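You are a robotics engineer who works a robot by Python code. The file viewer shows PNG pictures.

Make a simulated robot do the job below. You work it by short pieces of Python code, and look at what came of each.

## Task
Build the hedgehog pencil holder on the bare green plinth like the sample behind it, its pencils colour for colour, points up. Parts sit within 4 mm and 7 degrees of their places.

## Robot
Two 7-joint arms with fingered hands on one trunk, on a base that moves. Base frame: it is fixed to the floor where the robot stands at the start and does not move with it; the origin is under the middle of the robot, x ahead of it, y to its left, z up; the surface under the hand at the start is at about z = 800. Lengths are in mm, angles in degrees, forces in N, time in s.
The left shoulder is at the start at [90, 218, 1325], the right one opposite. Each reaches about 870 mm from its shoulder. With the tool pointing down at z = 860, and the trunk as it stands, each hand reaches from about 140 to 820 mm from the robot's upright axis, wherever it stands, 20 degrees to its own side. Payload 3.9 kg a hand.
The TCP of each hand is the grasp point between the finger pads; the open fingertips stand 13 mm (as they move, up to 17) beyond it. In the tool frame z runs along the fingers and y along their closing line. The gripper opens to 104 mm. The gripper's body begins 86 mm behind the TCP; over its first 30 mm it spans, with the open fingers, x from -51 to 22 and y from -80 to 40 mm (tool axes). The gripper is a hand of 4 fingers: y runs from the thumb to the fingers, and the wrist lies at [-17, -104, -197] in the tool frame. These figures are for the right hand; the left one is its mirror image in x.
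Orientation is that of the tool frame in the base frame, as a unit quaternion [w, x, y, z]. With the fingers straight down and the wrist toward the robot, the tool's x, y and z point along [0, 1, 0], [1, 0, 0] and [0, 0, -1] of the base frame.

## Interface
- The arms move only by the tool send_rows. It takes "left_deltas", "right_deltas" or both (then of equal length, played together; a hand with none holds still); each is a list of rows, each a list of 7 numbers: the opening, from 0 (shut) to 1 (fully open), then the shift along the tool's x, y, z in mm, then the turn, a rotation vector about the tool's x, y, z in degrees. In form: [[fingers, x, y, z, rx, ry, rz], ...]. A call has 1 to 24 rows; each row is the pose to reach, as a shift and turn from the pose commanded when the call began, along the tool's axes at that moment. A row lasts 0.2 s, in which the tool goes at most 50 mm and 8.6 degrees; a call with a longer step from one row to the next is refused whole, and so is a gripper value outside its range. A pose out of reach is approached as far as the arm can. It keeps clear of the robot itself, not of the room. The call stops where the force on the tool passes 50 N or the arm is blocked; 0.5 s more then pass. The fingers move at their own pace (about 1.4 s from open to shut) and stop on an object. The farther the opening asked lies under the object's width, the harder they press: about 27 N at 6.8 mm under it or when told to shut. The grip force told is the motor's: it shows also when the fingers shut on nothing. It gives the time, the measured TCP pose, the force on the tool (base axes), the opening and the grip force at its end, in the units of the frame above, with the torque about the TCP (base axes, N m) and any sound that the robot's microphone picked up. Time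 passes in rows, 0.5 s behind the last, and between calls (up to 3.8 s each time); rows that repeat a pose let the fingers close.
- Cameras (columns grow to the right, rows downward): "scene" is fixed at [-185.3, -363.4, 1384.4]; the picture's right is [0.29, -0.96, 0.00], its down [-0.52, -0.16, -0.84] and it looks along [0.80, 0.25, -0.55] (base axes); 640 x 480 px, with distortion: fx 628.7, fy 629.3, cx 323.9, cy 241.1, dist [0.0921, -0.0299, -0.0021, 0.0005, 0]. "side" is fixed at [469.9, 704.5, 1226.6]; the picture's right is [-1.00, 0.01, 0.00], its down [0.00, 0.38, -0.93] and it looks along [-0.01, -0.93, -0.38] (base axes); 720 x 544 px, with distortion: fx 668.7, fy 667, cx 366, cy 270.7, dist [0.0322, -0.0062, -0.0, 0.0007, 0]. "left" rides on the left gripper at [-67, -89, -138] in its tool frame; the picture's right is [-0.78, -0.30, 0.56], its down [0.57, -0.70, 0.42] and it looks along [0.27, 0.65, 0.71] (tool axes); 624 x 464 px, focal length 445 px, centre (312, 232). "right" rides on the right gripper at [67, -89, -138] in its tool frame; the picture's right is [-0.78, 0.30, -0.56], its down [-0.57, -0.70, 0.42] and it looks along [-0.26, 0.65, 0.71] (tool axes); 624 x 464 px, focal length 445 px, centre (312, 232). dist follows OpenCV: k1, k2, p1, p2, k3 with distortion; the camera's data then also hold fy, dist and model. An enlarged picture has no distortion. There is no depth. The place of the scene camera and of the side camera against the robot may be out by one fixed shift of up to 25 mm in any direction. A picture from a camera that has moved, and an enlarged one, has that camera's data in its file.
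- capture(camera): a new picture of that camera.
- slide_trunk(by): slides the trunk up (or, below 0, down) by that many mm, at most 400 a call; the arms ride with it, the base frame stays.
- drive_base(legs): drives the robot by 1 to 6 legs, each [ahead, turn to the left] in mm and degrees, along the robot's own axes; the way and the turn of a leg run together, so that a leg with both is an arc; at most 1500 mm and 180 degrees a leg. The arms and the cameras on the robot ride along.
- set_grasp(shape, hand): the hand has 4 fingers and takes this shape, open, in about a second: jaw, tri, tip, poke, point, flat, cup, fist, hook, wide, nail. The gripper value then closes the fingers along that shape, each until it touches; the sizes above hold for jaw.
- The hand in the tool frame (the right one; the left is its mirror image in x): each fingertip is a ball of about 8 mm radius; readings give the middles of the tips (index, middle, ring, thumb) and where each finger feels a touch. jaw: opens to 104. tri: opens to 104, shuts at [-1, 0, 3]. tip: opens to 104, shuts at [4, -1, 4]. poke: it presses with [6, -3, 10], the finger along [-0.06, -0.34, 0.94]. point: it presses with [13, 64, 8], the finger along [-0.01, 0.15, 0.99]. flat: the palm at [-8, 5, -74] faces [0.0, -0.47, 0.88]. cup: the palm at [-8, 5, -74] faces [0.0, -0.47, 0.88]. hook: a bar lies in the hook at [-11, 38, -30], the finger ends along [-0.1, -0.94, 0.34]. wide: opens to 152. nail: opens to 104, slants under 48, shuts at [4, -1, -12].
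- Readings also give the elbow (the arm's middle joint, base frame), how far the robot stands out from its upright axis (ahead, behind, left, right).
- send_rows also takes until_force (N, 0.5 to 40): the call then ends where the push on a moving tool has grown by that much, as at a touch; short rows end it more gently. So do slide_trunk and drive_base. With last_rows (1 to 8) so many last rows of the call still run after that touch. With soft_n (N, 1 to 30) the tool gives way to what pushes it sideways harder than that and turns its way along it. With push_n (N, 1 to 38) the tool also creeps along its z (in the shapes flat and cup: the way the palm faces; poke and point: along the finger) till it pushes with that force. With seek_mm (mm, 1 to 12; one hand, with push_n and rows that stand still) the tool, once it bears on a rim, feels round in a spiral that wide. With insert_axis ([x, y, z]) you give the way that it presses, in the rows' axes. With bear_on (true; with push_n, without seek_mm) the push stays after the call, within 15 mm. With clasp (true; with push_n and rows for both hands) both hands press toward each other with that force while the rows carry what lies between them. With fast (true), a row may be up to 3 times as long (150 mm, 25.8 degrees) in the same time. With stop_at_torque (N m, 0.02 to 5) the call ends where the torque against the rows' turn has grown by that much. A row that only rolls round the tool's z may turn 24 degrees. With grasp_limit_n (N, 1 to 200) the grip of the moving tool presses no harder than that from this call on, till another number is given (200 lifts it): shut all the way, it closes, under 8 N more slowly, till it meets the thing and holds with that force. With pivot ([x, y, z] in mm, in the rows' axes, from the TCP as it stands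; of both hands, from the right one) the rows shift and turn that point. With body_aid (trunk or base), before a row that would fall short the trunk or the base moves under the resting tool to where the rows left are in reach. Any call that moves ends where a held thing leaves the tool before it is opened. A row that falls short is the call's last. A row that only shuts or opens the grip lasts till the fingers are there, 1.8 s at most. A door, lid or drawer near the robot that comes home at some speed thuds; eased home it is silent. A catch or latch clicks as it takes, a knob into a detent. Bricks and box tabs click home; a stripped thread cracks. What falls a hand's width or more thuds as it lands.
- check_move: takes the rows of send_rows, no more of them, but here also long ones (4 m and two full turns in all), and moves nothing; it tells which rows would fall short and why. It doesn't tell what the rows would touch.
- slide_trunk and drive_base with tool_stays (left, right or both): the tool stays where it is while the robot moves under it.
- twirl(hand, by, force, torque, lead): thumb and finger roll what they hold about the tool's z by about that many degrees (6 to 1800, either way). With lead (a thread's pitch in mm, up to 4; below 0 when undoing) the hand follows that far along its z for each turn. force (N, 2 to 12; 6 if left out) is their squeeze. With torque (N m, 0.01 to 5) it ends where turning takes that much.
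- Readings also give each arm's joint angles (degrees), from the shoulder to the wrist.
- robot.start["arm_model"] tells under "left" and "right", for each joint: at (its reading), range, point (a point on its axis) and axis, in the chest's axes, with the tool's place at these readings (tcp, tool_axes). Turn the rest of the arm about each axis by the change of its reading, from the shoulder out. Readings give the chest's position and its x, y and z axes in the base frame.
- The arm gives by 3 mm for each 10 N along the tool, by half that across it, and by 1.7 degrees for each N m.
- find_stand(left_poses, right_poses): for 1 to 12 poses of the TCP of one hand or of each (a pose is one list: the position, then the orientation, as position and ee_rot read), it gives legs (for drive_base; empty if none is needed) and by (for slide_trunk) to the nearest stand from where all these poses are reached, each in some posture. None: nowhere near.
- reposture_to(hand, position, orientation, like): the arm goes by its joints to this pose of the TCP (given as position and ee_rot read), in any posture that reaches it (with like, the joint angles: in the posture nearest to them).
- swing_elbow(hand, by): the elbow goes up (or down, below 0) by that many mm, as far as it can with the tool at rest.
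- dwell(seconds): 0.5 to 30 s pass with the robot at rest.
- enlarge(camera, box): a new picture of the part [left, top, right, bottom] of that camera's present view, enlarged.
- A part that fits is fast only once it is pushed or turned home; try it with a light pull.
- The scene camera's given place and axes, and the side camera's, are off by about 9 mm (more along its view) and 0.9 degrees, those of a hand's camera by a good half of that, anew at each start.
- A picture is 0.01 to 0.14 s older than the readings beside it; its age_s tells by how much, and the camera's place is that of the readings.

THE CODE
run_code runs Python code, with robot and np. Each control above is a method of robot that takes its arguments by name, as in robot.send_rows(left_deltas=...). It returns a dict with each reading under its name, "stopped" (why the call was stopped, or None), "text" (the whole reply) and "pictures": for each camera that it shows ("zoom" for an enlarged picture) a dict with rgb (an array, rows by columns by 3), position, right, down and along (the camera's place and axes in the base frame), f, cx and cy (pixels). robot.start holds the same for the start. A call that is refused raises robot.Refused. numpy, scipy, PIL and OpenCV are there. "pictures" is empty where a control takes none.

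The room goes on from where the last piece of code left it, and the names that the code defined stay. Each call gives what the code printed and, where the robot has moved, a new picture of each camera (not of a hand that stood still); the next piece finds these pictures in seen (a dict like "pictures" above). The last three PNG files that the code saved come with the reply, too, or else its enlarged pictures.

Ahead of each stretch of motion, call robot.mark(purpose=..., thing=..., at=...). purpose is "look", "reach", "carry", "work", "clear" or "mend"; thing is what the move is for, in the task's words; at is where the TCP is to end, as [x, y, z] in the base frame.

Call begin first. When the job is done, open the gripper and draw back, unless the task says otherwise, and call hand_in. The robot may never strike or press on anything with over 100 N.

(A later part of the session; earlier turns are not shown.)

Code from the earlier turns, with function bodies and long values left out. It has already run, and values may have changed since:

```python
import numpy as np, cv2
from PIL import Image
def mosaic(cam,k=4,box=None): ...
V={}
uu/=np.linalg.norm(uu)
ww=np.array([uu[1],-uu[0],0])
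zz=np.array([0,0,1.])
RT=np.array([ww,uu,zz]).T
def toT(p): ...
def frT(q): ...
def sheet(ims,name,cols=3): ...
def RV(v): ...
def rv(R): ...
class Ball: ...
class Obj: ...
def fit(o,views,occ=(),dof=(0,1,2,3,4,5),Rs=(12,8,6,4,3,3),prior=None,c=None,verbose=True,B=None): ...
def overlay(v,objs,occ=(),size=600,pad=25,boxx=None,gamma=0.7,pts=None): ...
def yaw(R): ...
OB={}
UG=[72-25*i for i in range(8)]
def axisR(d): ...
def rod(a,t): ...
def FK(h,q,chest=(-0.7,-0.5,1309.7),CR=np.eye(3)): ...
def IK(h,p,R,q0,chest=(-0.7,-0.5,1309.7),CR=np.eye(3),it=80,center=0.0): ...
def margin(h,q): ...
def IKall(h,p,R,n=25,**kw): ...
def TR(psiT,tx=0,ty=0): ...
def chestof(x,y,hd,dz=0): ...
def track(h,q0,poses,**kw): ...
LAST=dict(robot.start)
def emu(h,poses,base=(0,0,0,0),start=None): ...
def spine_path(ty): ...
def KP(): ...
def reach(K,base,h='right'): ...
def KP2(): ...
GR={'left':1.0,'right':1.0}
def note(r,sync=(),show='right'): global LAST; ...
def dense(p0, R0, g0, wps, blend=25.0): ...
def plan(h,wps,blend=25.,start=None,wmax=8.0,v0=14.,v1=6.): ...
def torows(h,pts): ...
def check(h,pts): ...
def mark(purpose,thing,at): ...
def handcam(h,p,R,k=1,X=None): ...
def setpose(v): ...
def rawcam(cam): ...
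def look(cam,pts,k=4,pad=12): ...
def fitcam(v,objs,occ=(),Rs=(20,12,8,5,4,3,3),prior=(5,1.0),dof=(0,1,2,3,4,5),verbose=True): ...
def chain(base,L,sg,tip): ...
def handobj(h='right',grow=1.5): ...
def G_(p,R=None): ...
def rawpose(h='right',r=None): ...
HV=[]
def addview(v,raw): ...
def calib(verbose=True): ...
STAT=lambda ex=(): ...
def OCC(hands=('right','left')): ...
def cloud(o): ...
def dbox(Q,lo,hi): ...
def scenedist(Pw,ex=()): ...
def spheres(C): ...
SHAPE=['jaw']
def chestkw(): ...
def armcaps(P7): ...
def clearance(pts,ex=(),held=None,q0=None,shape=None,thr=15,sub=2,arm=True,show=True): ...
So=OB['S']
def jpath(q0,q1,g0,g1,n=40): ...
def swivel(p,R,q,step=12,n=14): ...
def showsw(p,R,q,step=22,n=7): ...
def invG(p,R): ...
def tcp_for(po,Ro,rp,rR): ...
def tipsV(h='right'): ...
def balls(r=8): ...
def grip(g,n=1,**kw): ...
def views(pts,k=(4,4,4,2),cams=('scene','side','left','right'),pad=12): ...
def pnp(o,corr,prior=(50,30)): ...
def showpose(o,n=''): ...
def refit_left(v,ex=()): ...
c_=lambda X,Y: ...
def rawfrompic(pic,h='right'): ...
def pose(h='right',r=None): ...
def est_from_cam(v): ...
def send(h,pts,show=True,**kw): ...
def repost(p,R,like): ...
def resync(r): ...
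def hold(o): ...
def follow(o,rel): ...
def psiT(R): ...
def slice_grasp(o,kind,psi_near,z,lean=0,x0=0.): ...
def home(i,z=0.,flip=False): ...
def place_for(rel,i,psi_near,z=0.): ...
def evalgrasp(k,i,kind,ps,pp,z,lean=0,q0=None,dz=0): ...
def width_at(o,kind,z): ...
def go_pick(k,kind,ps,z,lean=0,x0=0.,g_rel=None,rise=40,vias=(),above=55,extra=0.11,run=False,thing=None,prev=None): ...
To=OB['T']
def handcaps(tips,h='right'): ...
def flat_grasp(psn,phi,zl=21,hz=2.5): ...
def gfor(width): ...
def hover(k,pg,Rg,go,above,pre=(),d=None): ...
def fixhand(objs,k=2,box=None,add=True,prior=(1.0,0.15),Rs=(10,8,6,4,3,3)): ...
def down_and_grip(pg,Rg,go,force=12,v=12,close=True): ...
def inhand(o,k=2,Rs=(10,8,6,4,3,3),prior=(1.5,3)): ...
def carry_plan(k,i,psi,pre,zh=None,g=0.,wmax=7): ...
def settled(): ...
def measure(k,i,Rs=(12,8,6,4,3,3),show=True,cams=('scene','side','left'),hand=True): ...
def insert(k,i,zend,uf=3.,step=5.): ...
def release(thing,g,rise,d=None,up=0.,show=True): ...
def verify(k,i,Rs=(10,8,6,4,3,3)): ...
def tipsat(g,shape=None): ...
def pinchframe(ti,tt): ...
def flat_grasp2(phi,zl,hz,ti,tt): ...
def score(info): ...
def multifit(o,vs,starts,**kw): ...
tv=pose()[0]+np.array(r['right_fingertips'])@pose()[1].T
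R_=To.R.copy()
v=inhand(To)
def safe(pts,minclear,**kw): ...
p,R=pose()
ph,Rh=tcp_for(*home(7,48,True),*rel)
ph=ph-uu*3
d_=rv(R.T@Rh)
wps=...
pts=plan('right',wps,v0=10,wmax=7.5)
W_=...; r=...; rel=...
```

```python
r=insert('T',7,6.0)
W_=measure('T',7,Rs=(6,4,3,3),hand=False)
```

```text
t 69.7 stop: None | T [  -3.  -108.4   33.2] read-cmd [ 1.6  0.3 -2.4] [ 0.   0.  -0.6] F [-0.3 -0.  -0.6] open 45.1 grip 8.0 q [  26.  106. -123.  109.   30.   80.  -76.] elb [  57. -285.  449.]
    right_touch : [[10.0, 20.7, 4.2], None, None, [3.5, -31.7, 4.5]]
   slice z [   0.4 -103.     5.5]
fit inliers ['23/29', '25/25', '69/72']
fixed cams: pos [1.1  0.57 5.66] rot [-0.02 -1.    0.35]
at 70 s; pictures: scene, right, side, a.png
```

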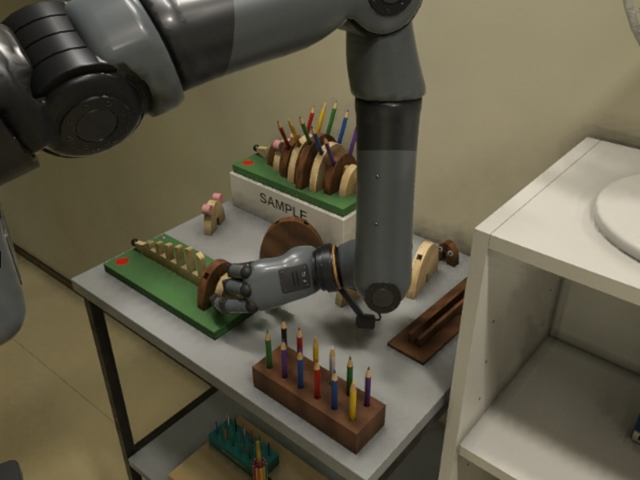

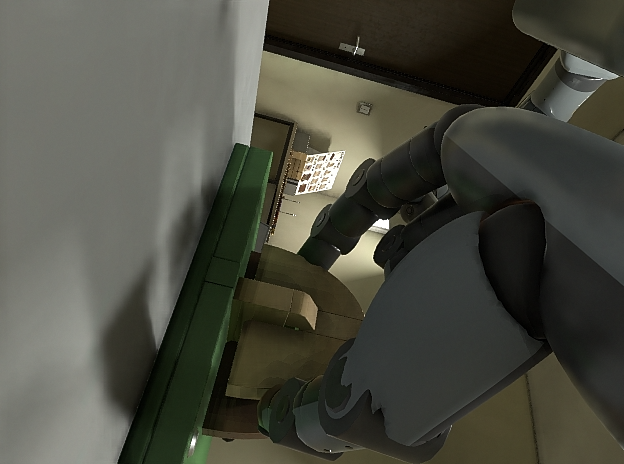

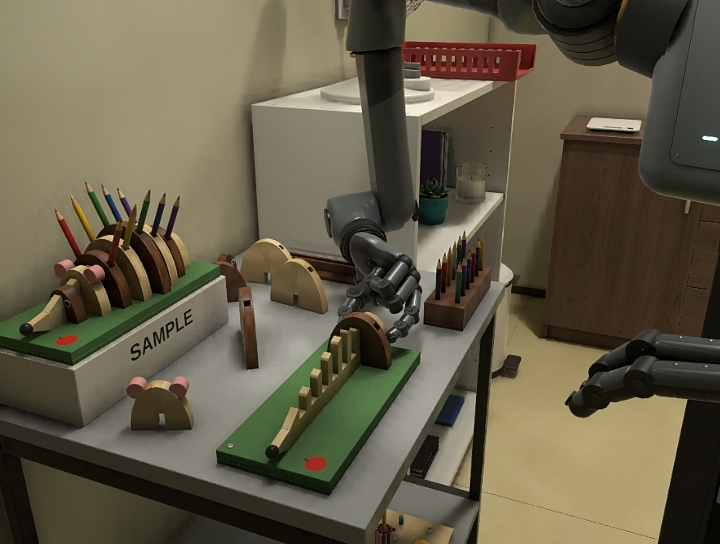

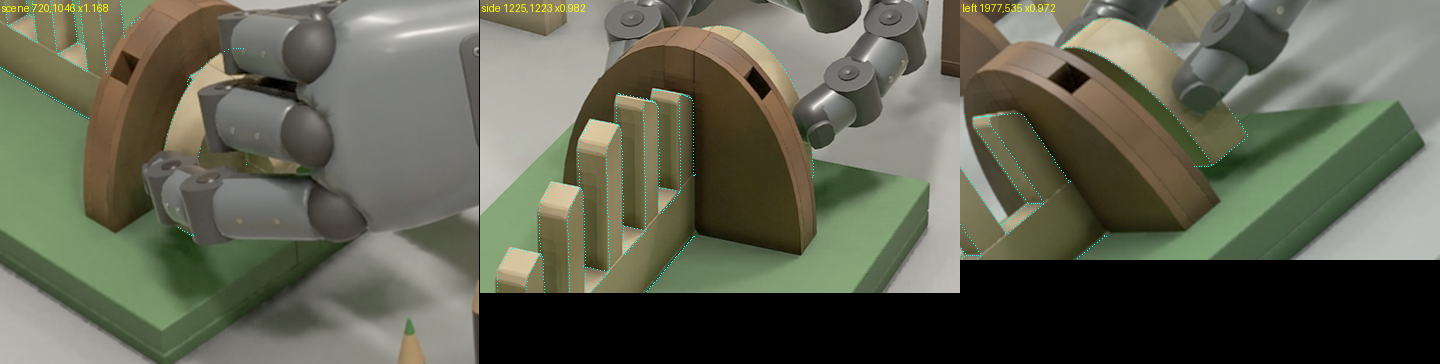

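```python
r=release('tail slice',0.68,55,d=(-0.4*uu+0.917*zz))
W_=verify('T',7)
o=OB['L2']; pg,Rg=slice_grasp(o,'face',279,66); p,R=pose(); go=0.36
GR_=GR['right']; GR['right']=1.0
pts=hover('L2',pg,Rg,go,34,pre=[(frT([70,-170,135]),R@RV(0.35*rv(R.T@Rg)),0.6,38),(frT([215,-262,125]),Rg,go,38)]); GR['right']=GR_
```

```text
t 71.8 stop: None | T [  -2.9 -130.5   83.6] read-cmd [ 0.7 -0.3 -0.1] [-0.2 -0.1 -0.5] F [-0.1 -0.6 -0.4] open 73.8 grip 0.1 q [  24.  117. -122.  115.   24.   82.  -73.] elb [  35. -303.  494.]
fit inliers ['69/72', '22/25', '68/74']
fixed cams: pos [1.07 0.25 0.22] rot [-0.3  -0.55  0.75]
21 rows; every row is in reach
clear: [(8.0, 'L2', 'i2', 21)] margin 12 q [ 14. 122. -77.  92. -83.  58. -47.] elbT [  32. -280.  524.]
at 72 s; pictures: scene, right, side, a.png
```

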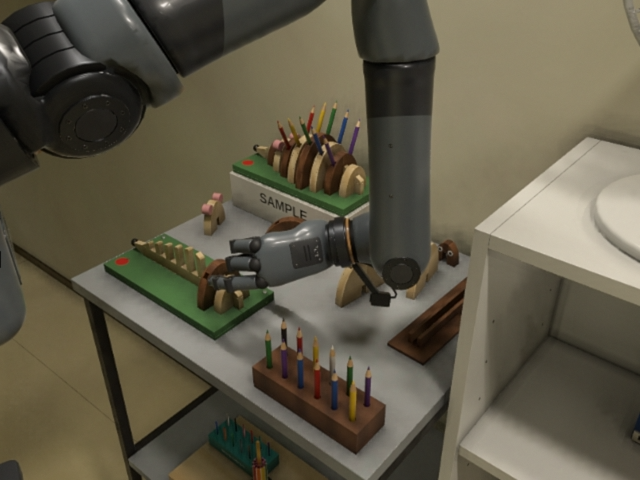

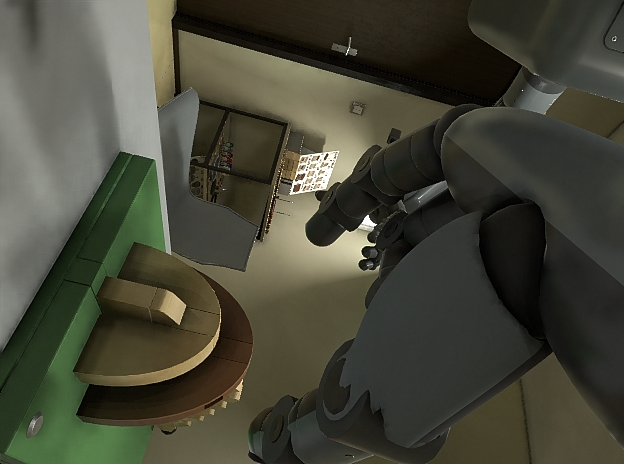

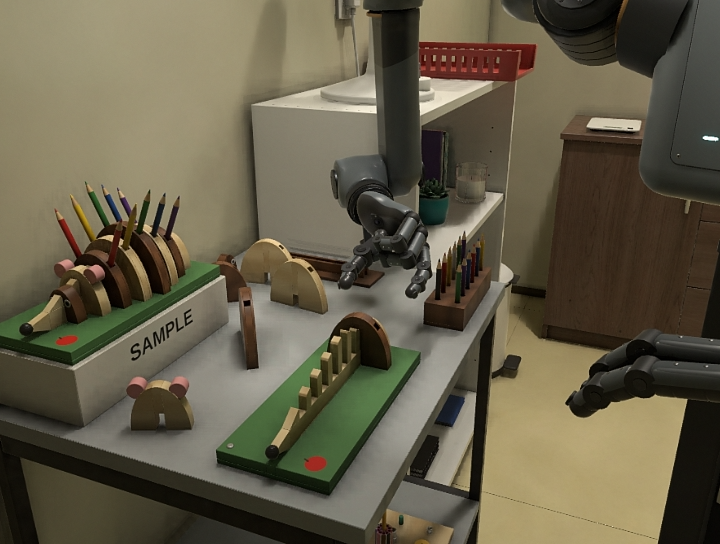

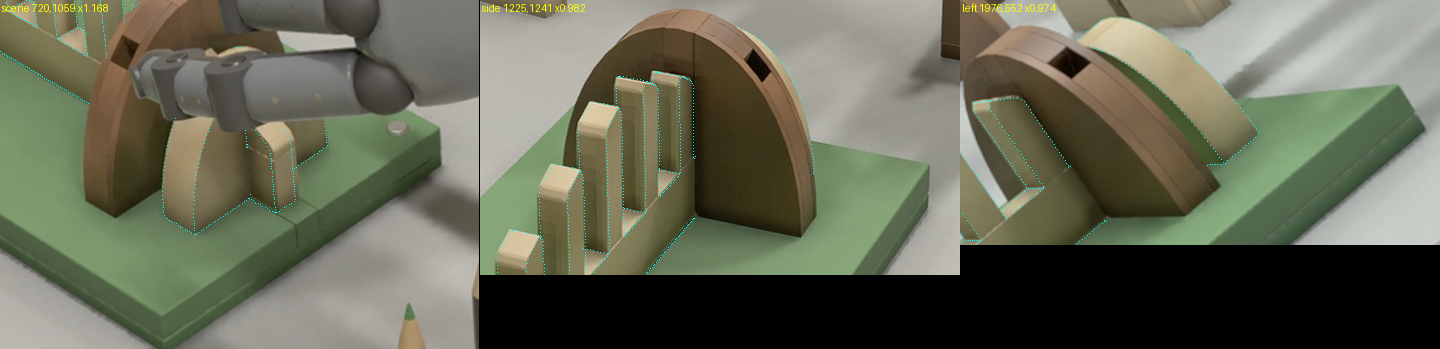

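```python
def shape(s):
    r=robot.set_grasp(shape=s,hand='right'); note(r,show=None); SHAPE[0]=s; GR['right']=1.0
def tiny(): Image.new('RGB',(8,8)).save('a.png')
mark('reach','light slice for the blue pencils',pg); shape('tri')
pts=hover('L2',pg,Rg,go,34,pre=[(frT([70,-170,135]),R@RV(0.35*rv(R.T@Rg)),0.6,38),(frT([215,-262,125]),Rg,go,38)])
r=send('right',pts)
v=fixhand([OB['L2'],OB['F'],OB['D2'],OB['L1']])
overlay(v,[OB['L2'],OB['F']],OCC(),700,gamma=0.6,pad=40).save('a.png')
```

```text
21 rows; every row is in reach
clear: [(8.9, 'L2', 't2', 21)] margin 12 q [ 14. 122. -77.  92. -83.  58. -47.] elbT [  32. -280.  524.]
t 77.4 stop: None | T [ 241.7 -278.5   87.5] read-cmd [-1.3 -0.7  1.1] [ 0.2 -0.3 -0.2] F [ 1.   1.3 -0.6] open 37.7 grip 0.1 q [ 14. 128. -76.  95. -80.  59. -49.] elb [  19. -284.  550.]
cam right inl 334/391 dp [ 1.01 -0.71  0.38] dR [ 0.15 -0.06 -0.2 ]
   tcp fix [ 0.82 -0.17  0.07]
at 77 s; pictures: scene, right, side, a.png
```

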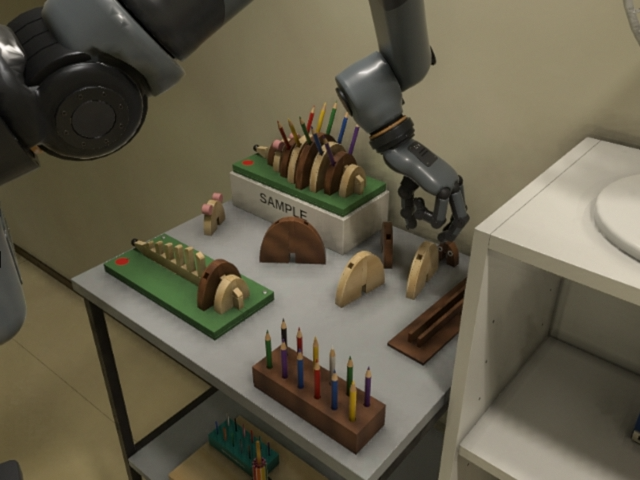

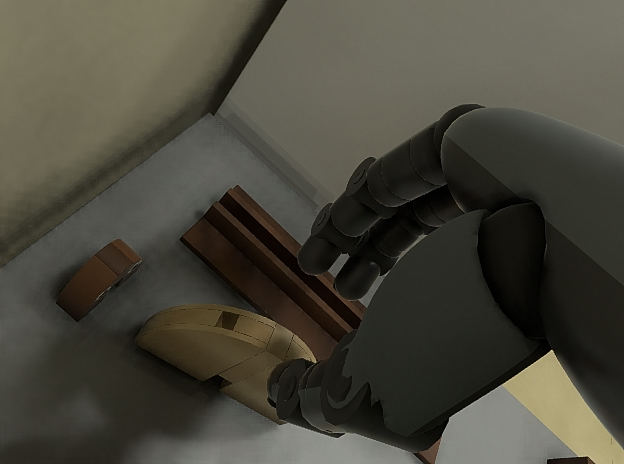

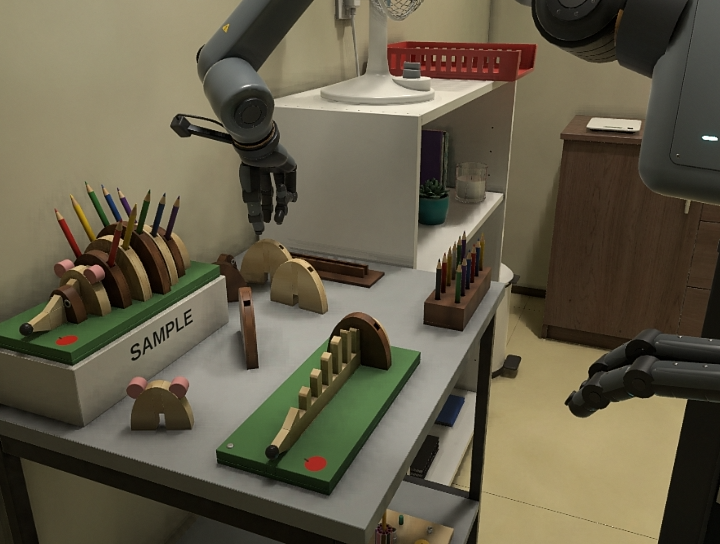

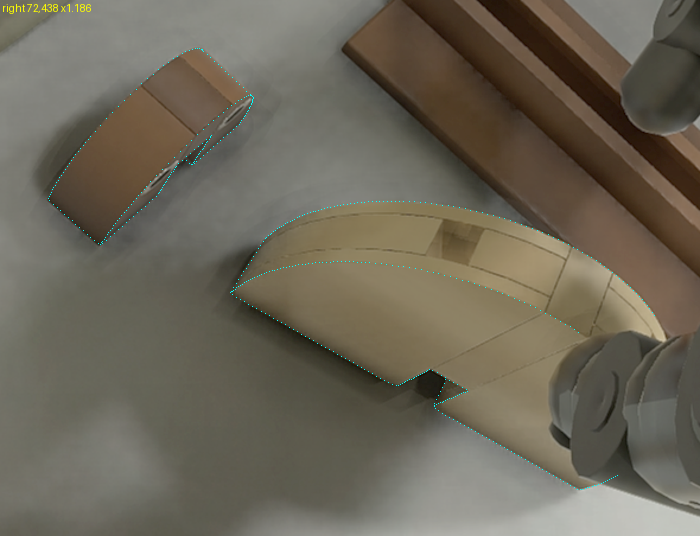

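```python
def held_ok(r,n=3):
    t=r.get('right_touch'); return t is not None and sum(x is not None for x in t)>=n and r['right_gripper_force']>4
o=OB['L2']; pg,Rg=slice_grasp(o,'face',279,66.5)
r=down_and_grip(pg,Rg,0.36)
if held_ok(r):
    v=inhand(o); showpose(o); print('tips in slice',o.L(pose()[0]+np.array(r['right_fingertips'])[[0,1,3]]@pose()[1].T).round(1).tolist())
    p,R=pose()
    pts,rel,flip=carry_plan('L2',5,270,lambda ph,Rh:[(p+zz*40,R,20),(frT([215,-262,152]),R,38),(frT([60,-100,158]),Rh,40),(ph+zz*12,Rh,30)])
tiny()
```

```text
t 79.4 stop: None | T [ 242.2 -278.3   53.5] read-cmd [-0.   0.1 -1. ] [-0.1  0.1  0.1] F [ 0.4 -0.2  0.6] open 37.7 grip 0.0 q [ 13. 122. -76.  92. -83.  58. -47.] elb [  32. -282.  524.]
t 81.3 stop: None | T [ 242.2 -278.3   53.5] read-cmd [-0.8  1.  -0. ] [ 0.1 -0.   0.1] F [-0.2 -0.1  0.2] open 9.7 grip 11.9 q [ 13. 122. -76.  93. -83.  58. -46.] elb [  32. -282.  524.]
    right_touch : [[8.1, 6.6, 4.5], [-10.3, 6.1, 4.3], None, [-0.5, -8.3, 2.7]]
   tips [[8.4, 11.8, 4.0], [-10.7, 11.6, 4.8], [-29.5, -7.3, -59.0], [-0.4, -14.0, 2.4]]
fit inliers ['201/230']
 T [ 240.66 -276.91  -15.13] rot [ 0.91 -0.16  8.22]
tips in slice [[10.1, -12.2, 64.8], [-9.0, -12.3, 64.1], [0.9, 13.5, 66.0]]
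14 rows; flip False every row is in reach
clear: [(10.0, 'S', 'HELD', 10), (12.8, 'D1', 'HELD', 10)] margin 7 q [ 16. 105. -35. 123. -81. 104.   7.] elbT [  64. -254.  463.]
at 81 s; pictures: scene, right, side, a.png
```

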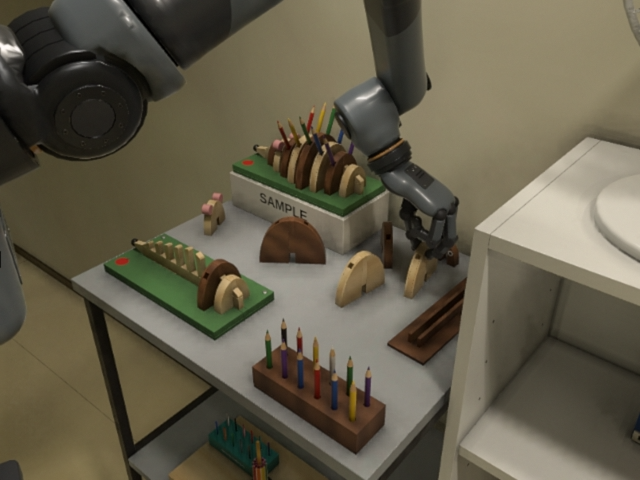

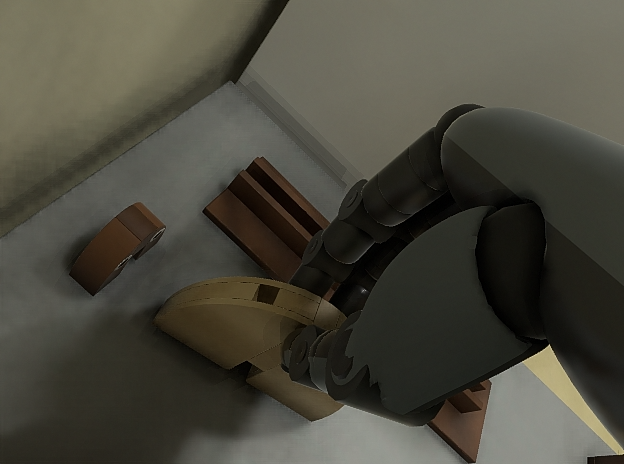

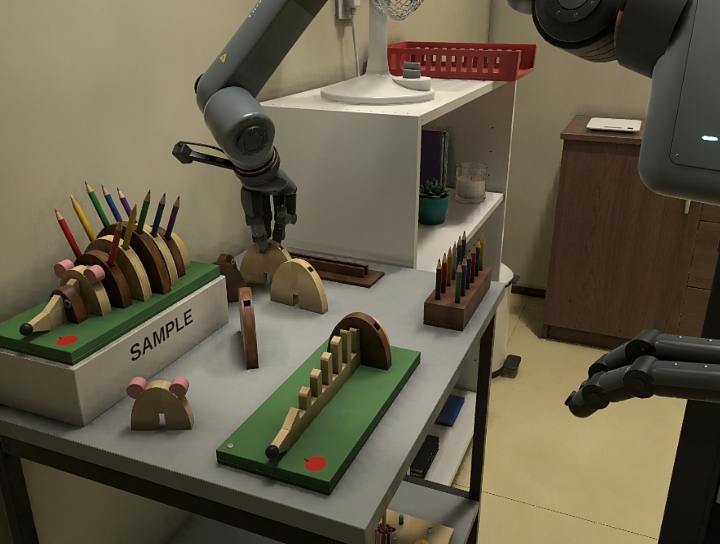

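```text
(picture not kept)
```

```python
pts,rel,flip=carry_plan('L2',5,270,lambda ph,Rh:[(p+zz*40,R,18),(frT([215,-262,152]),R,32),(frT([60,-100,162]),Rh,36),(ph+zz*18,Rh,22)])
mark('carry','light slice for the blue pencils',place_for(rel,5,270,8)[0])
r=send('right',pts); follow(o,rel); W_=measure('L2',5)
```

```text
16 rows; flip False every row is in reach
clear: [(10.0, 'S', 'HELD', 12), (12.8, 'D1', 'HELD', 12)] margin 7 q [ 16. 105. -34. 123. -81. 104.   7.] elbT [  64. -254.  463.]
t 84.9 stop: None | T [  1.8 -53.9 136.5] read-cmd [-1.8 -0.5  0.1] [ 0.1 -0.2  0. ] F [ 0.7 -0.  -0.8] open 8.9 grip 11.9 q [ 17. 105. -36. 123. -81. 104.   7.] elb [  66. -257.  462.]
    right_touch : [[7.8, 5.3, 3.9], [-10.7, 5.1, 4.3], None, [0.0, -9.4, 3.3]]
fit inliers ['213/237', '228/272', '97/246']
fixed cams: pos [-1.12  2.04 68.03] rot [ 0.6   0.16 -0.36]
cam right inl 562/866 dp [-0.94 -0.33  2.  ] dR [ 0.41 -0.28 -0.2 ]
fit inliers ['217/233', '219/267', '91/242', '216/229']
all cams: pos [-1.12  1.99 68.05] rot [ 0.5   0.14 -0.36] tcp fix [-0.6  0.8  1. ]
at 85 s; pictures: scene, right, side, a.png
```

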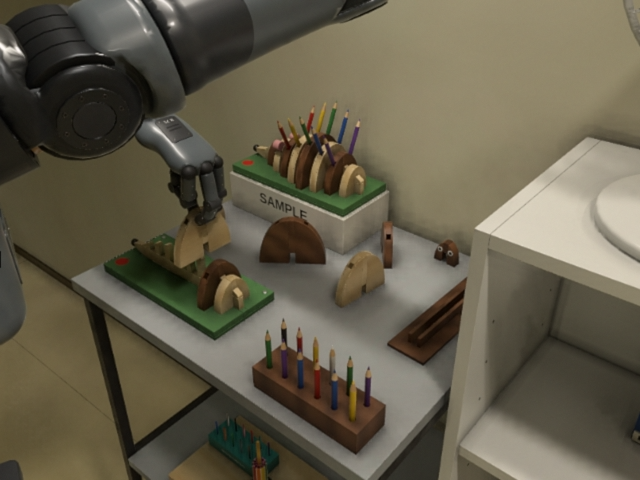

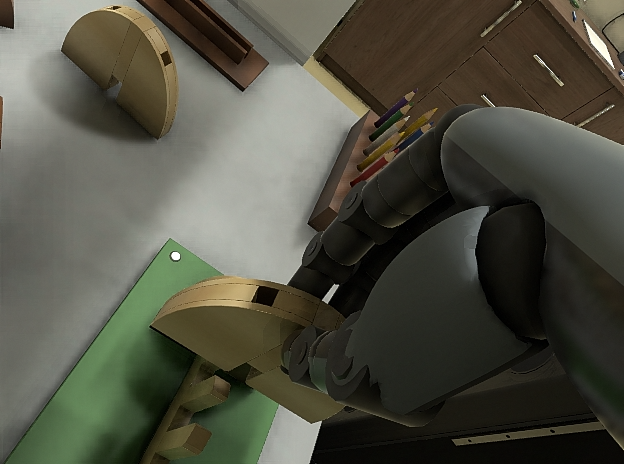

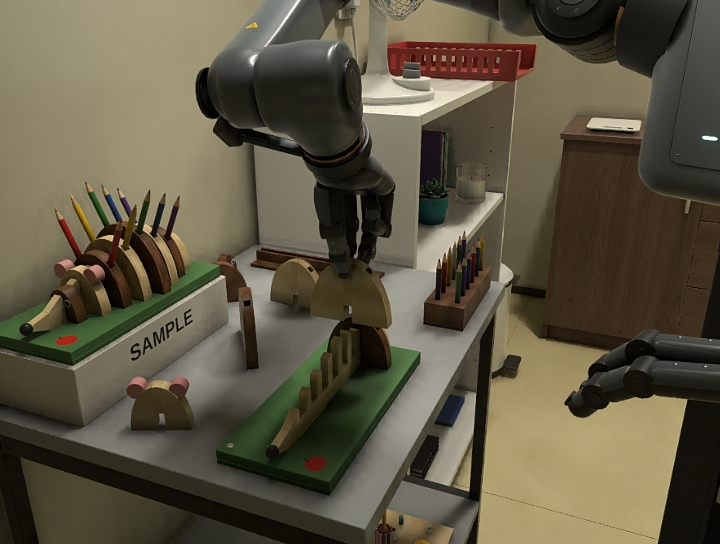

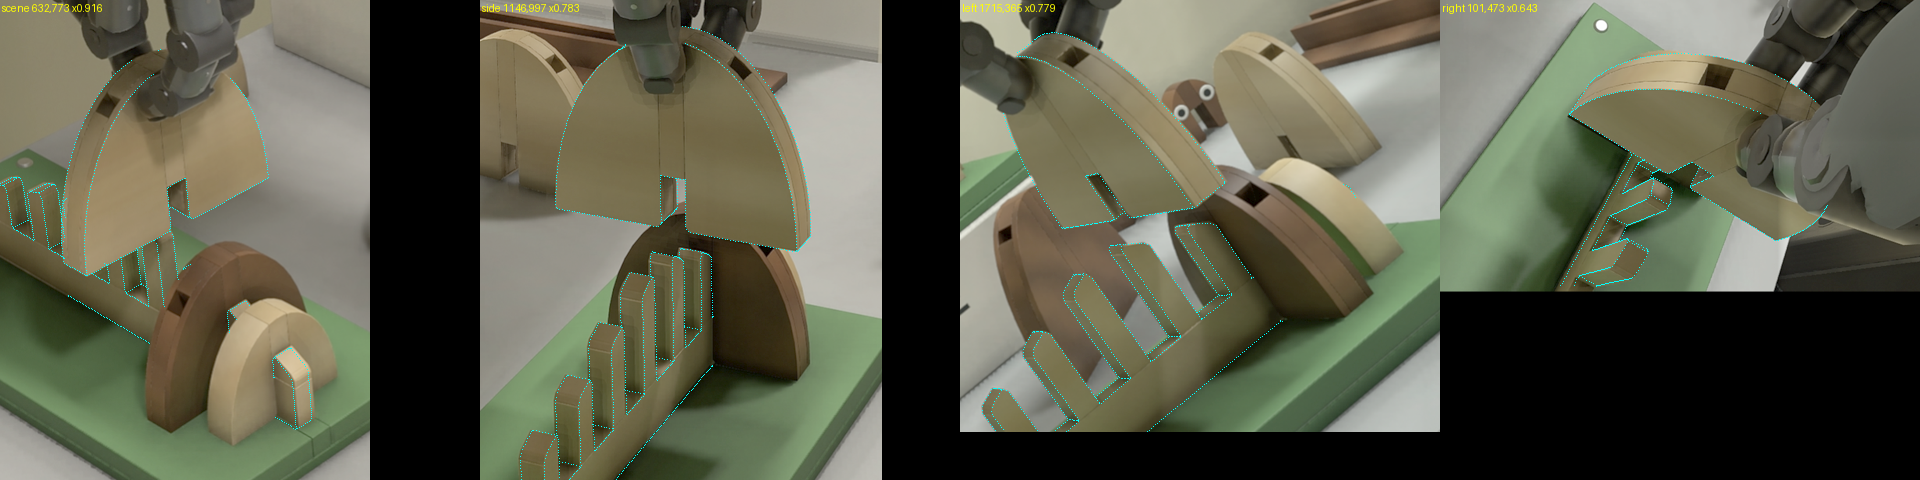

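```python
def seat(k,i,zend,thing,g=0.26,rise=26,d=None,tol=2.0):
    r=insert(k,i,zend); W=measure(k,i,Rs=(6,4,3,3),hand=False); o=OB[k]; q=So.L(o.p)-[0,UG[i],0]
    if abs(q[0])<tol and abs(q[1])<tol and q[2]<zend+3.5:
        release(thing,g,rise,d=d,up=1.2 if (r['stopped'] and zend>2) else 0); return verify(k,i)
    print('NOT RELEASED')
W_=seat('L2',5,7.5,'light slice')
```

```text
t 88.2 stop: None | T [  0.7 -54.4  76.5] read-cmd [ 0.1 -1.7 -1.9] [-0.5  0.4  0.3] F [ 0.5  0.  -0.4] open 8.8 grip 12.4 q [ 16.  95. -40. 119. -92. 103.   9.] elb [  76. -247.  409.]
    right_touch : [[7.8, 4.8, 3.9], [-10.8, 4.6, 3.7], None, [-0.6, -9.1, 3.4]]
   slice z [  0.1 -53.3   7. ]
fit inliers ['123/137', '202/216', '165/195']
fixed cams: pos [ 0.5  -0.65  6.78] rot [-0.4  -0.99  0.38]
t 90.3 stop: None | T [  0.6 -54.5 102.5] read-cmd [-1.5 -1.6 -0. ] [-0.4  0.4  0.3] F [-0.5 -0.6 -0.6] open 26.1 grip 0.1 q [ 16.  99. -38. 121. -88. 104.   9.] elb [  73. -253.  429.]
fit inliers ['153/179', '233/248', '203/226']
fixed cams: pos [ 1.02 -0.23  0.14] rot [-0.32 -0.68  0.45]
at 90 s; pictures: scene, right, side, a.png
```

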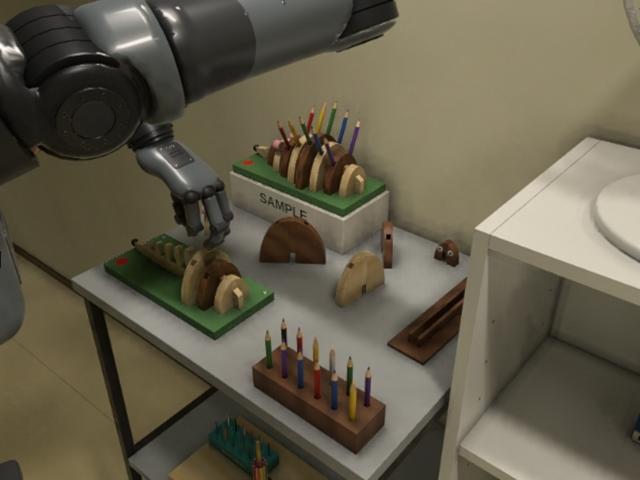

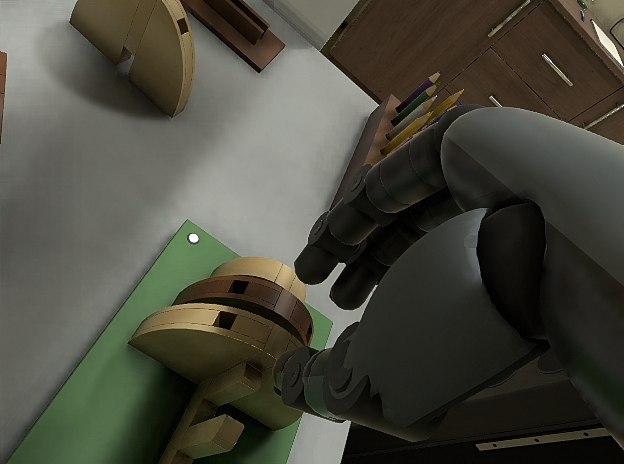

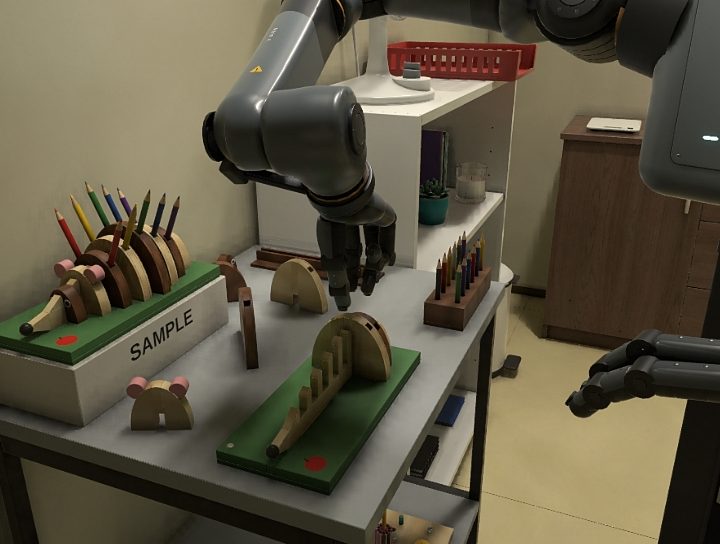

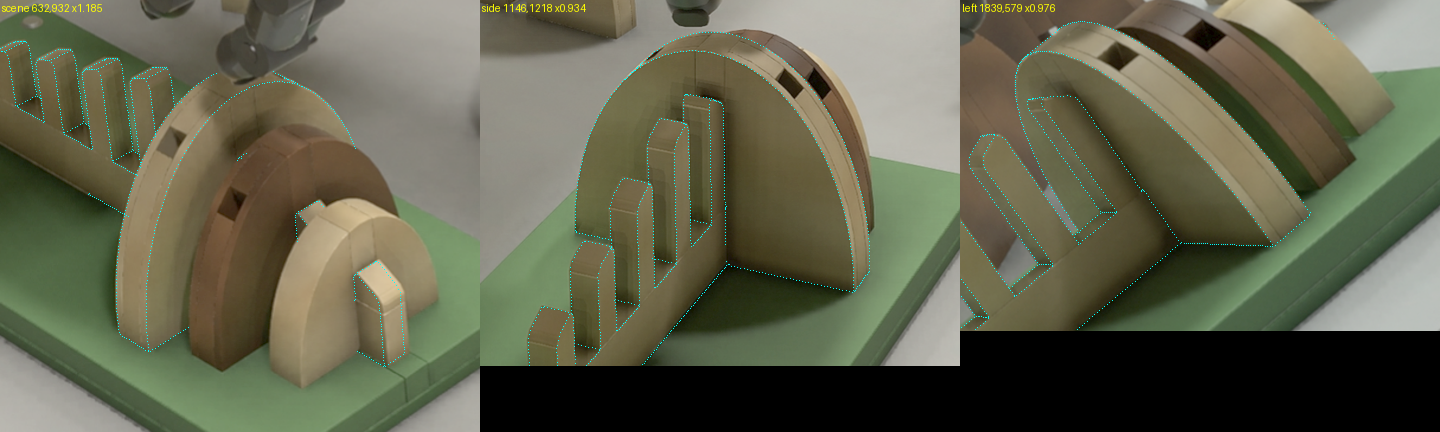

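```python
Fo=OB['F']; fit(Fo,[v,V['r0'],V['scene'],V['side'],V['l1']][1:]+[HVv for HVv in []],OCC(()),dof=(0,1,2,5),Rs=(4,3,3)); showpose(Fo)
evalgrasp('F',0,'rim',267,180,18,24)
pg,Rg=slice_grasp(Fo,'rim',267,18,24); go=gfor(39.5)+0.12; print(go); p,R=pose()
pts=hover('F',pg,Rg,go,42,pre=[(frT([60,-110,128]),TR(269,0,5),go,36),(frT([270,-272,118]),Rg,go,36),(frT([310,-275,85]),Rg,go,20)])
mark('reach','face slice',pg); r=send('right',pts); print(r['right_fingertips'])
v=fixhand([Fo,OB['D2'],OB['L1'],OB['CR']][:3],prior=(0.7,0.1))
overlay(v,[Fo],OCC(),600,gamma=0.6,pad=150).save('a.png')
```

```text
fit inliers ['146/162', '122/162', '53/56', '99/132']
 T [ 318.92 -275.48  -16.11] rot [ -0.   -0.  -93.3]
F rim 267 -> 180 flip True
clear: [(4.8, 'table', 'm2', 0), (10.5, 'CR', 'm2', 0), (18.7, 'wall', 'cam', 0)] margin 40 q [  18.  107.  -79.   80. -102.   57.  -14.] elbT [  61. -269.  457.]
clear: [(6.2, 'PL', 'm2', 0), (15.3, 'S', 't2', 0), (21.9, 'table', 'm2', 0)] margin 25 q [ 40.  72. -68.  76. -61.  90.  79.] elbT [  75. -143.  336.]
0.5147832699619772
16 rows; every row is in reach
clear: [(4.7, 'table', 'm2', 16), (8.2, 'CR', 'm2', 16), (8.2, 'F', 't2', 16), (18.7, 'wall', 'cam', 15)] margin 12 q [   2.  107.  -61.   79. -102.   58.  -14.] elbT [  59. -274.  454.]
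t 94.0 stop: None | T [ 318.6 -275.4   46.7] read-cmd [-0.1  0.3 -0.8] [-0.5  0.1  0.1] F [-0.6 -0.  -0.2] open 51.0 grip 0.1 q [  3. 114. -63.  84. -97.  59. -16.] elb [  51. -276.  490.]
[[9.8, 34.3, 3.5], [-10.7, 35.1, 4.2], [-29.9, -7.3, -54.3], [-1.5, -35.7, 2.4]]
cam right inl 76/86 dp [ 1.96 -0.07 -0.24] dR [-0.    0.   -0.35]
   tcp fix [ 1.42 -0.01 -0.23]
at 94 s; pictures: scene, right, side, a.png
```

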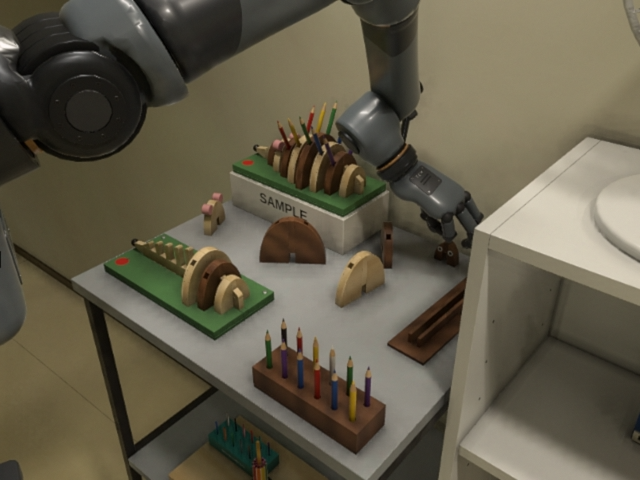

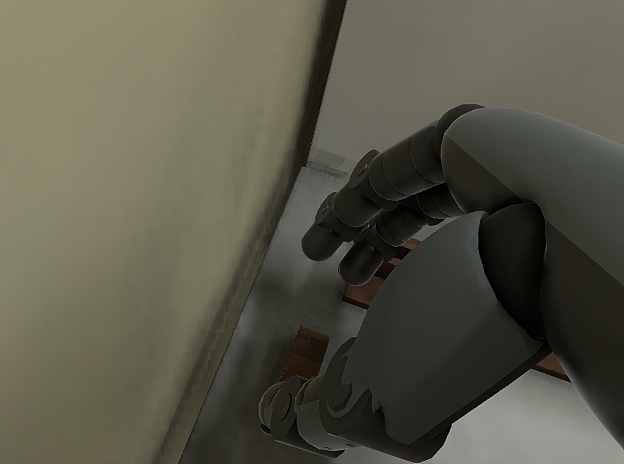

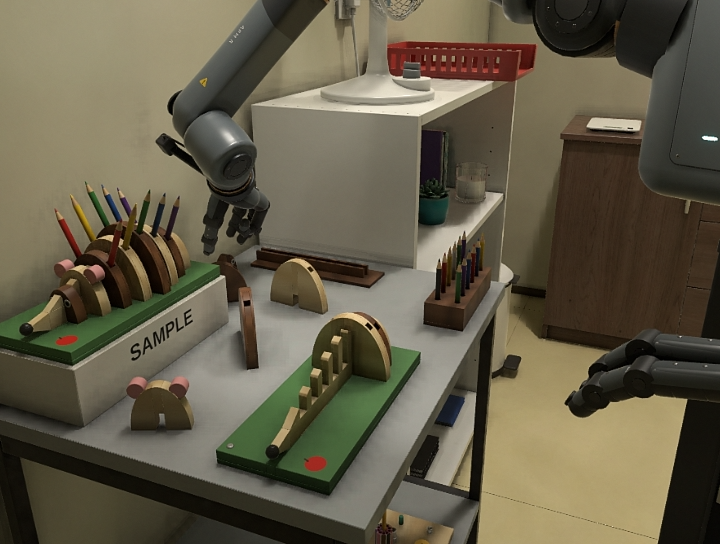

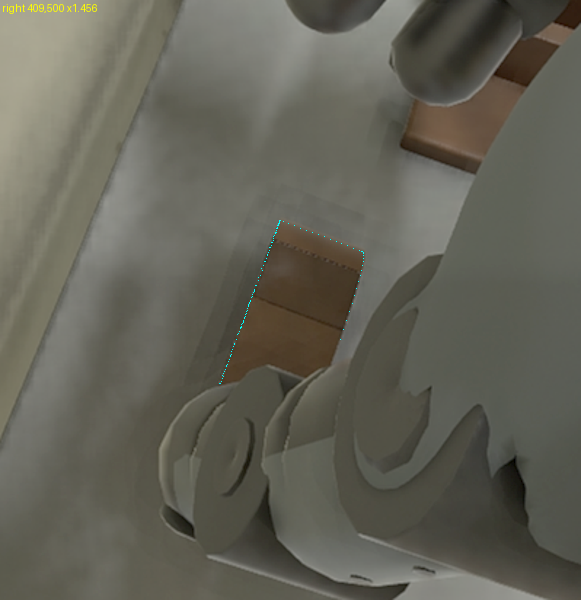

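```python
HV.pop()
def tipcheck(o,idx=(0,1,3),cams=('scene','side','left')):
    tv=pose()[0]+np.array(LAST['right_fingertips'])@pose()[1].T; print('tips in part',o.L(tv[list(idx)]).round(1).tolist())
    W=views(list(tv[list(idx)])+[o.p],k=(6,6,6,2),cams=cams,pad=8); bb=Obj([Ball(t,7.7) for t in np.array(LAST['right_fingertips'])[list(idx)]],*pose())
    sheet([overlay(v,[o,bb],[],500,gamma=0.5,pad=40) for v in W.values()],'a.png',3); return W
pg,Rg=slice_grasp(Fo,'rim',267,19,24)
r=down_and_grip(pg,Rg,go,v=10,close=False); W_=tipcheck(Fo,cams=('scene','left'))
```

```text
t 96.1 stop: None | T [ 318.5 -275.5    5.8] read-cmd [-1.1 -0.  -2.3] [-0.4  0.4  0.5] F [-0.5 -0.9  0.1] open 51.0 grip 0.0 q [   3.  107.  -62.   80. -102.   58.  -14.] elb [  60. -277.  456.]
tips in part [[34.3, 10.0, 22.7], [35.1, -8.5, 13.8], [-35.7, -0.8, 19.1]]
at 96 s; pictures: scene, right, side, a.png
```

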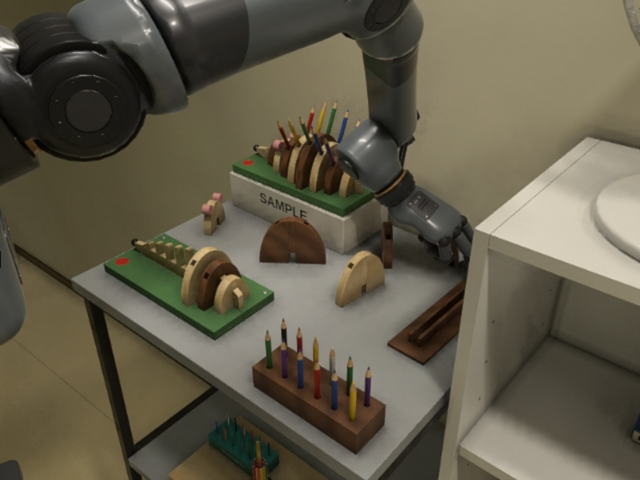

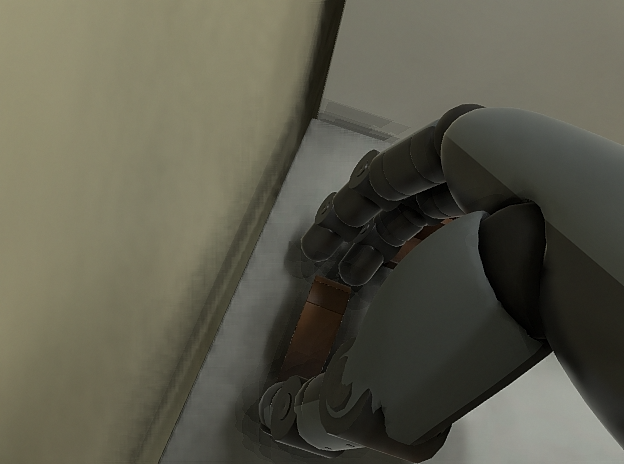

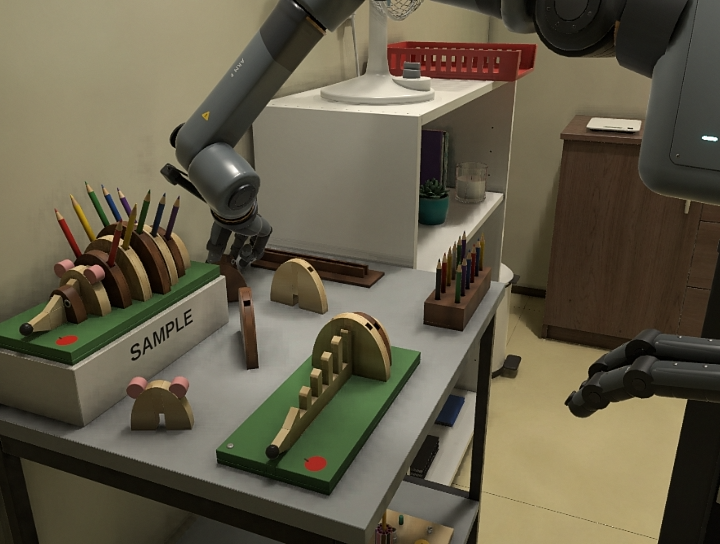

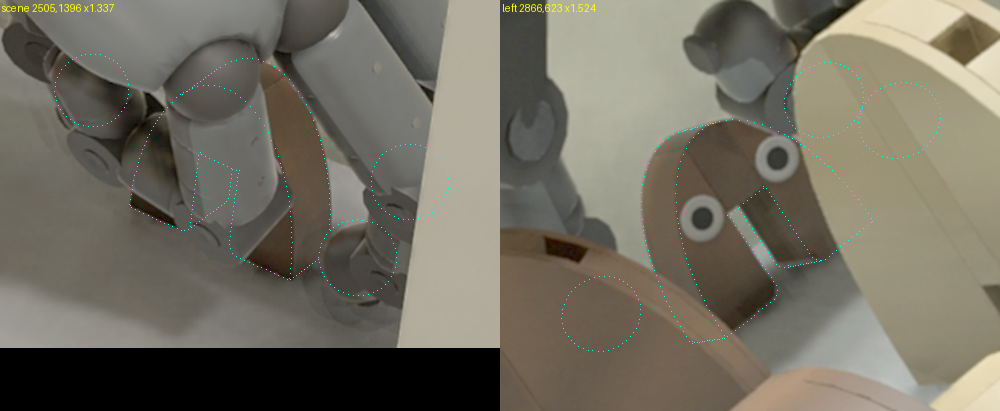

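```python
r=grip(0.0,2,grasp_limit_n=8)
v=setpose(mosaic('right',2,[60,170,460,464])); W_=views([Fo.W([x,0,z]) for x in(-22,22) for z in(0,40)],k=(6,6,6,2),cams=('scene','left'))
multifit(Fo,[v]+list(W_.values()),[((dx,0,0),(0,0,dz)) for dx in(-2,0,2) for dz in(-6,0,6)],c=np.array([0,0,18.]),prior=(2,5),Rs=(10,8,6,4,3,3)); showpose(Fo)
sheet([overlay(x,[Fo],OCC(),450,gamma=0.5,pad=60) for x in [v]+list(W_.values())],'a.png',3)
```

```text
t 97.6 stop: None | T [ 318.5 -275.5    5.8] read-cmd [-1.2  0.  -1.6] [-0.3  0.3  0.5] F [-0.   0.   0.4] open 29.0 grip 5.4 q [   3.  107.  -62.   80. -102.   58.  -14.] elb [  58. -274.  455.]
    right_touch : [[6.1, 16.0, 3.6], [-10.9, 17.6, 5.0], None, [-0.7, -18.5, 4.4]]
   tips [[9.0, 21.0, 4.2], [-10.7, 23.3, 4.3], [-29.7, -7.0, -57.8], [0.2, -24.9, 2.6]]
multifit ['38/57', '21/31', '77/110']
 T [ 318.57 -274.93  -15.77] rot [ -0.02  -0.54 -95.84]
at 98 s; pictures: scene, right, side, a.png
```

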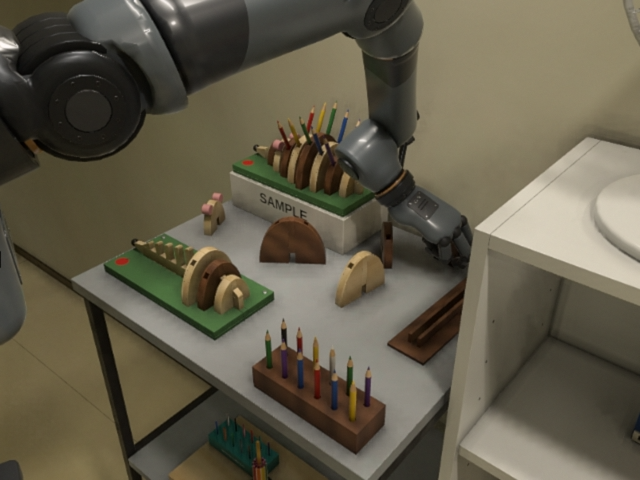

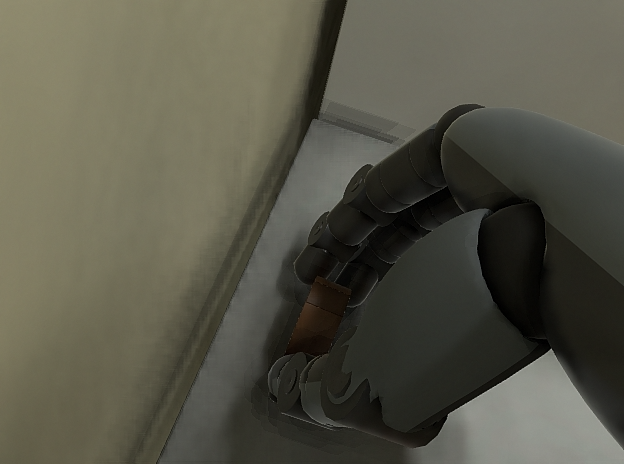

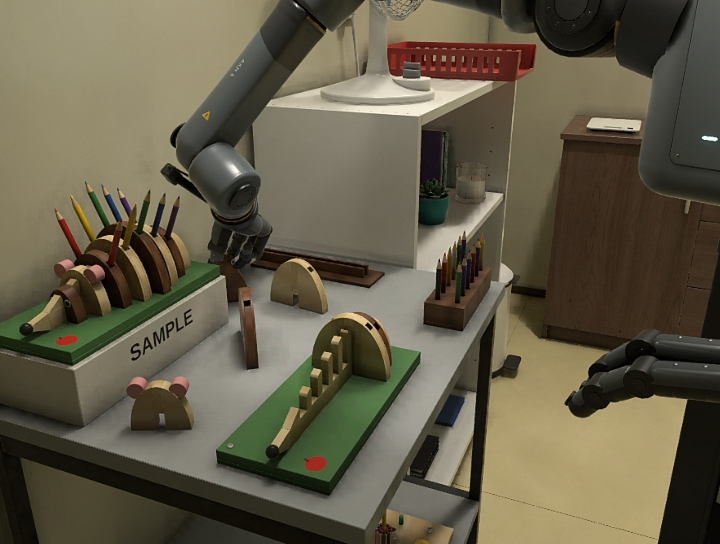

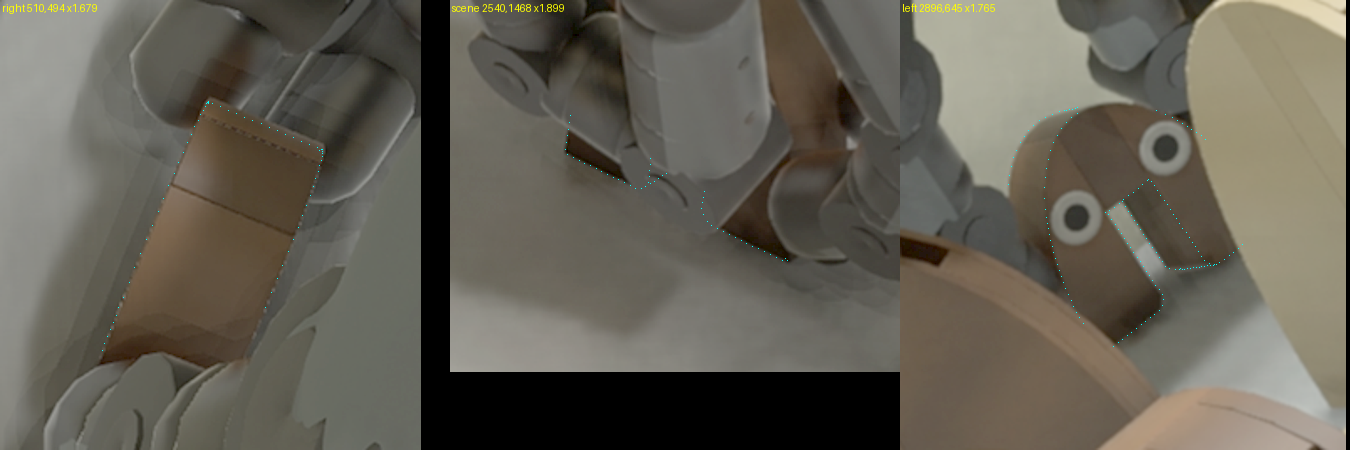

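```python
p,R=pose()
pts,rel,flip=carry_plan('F',0,180,lambda ph,Rh:[(p+zz*40-ww*2,R,14),(frT([285,-268,118]),R,30),(frT([120,-90,128]),R@RV(0.5*rv(R.T@Rh)),38),(ph+zz*50+ww*8-uu*8,Rh,36),(ph+zz*18,Rh,20)])
if flip:
    mark('carry','face slice',place_for(rel,0,180,0)[0]); r=send('right',pts); follow(Fo,rel); W_=measure('F',0,Rs=(14,10,8,6,4,3,3))
```

```text
24 rows; flip True every row is in reach
clear: [(9.1, 'S', 'HELD', 20)] margin 2 q [ 28.  69. -41.  81. -72. 103.  85.] elbT [  69. -165.  307.]
t 102.8 stop: None | T [-2.3 70.8 68.5] read-cmd [-4.3 -2.5 -1.9] [-0.3  0.3  0.2] F [-0.6 -0.9  0.1] open 27.9 grip 7.9 q [ 31.  71. -47.  82. -69. 101.  85.] elb [  74. -164.  321.]
    right_touch : [[3.2, 16.5, -1.0], [-10.3, 18.4, 5.8], None, [-0.1, -16.6, 4.4]]
fit inliers ['101/116', '40/59', '19/25']
fixed cams: pos [-4.48 -2.09 46.42] rot [-4.87 -5.97 -4.47]
cam right inl 608/961 dp [-2.87 -0.15  0.03] dR [-0.25  0.    0.17]
fit inliers ['107/124', '39/61', '18/24', '84/96']
all cams: pos [-4.48 -2.05 46.42] rot [-4.74 -6.01 -4.33] tcp fix [-2.9 -1.1  0. ]
at 103 s; pictures: scene, right, side, a.png
```

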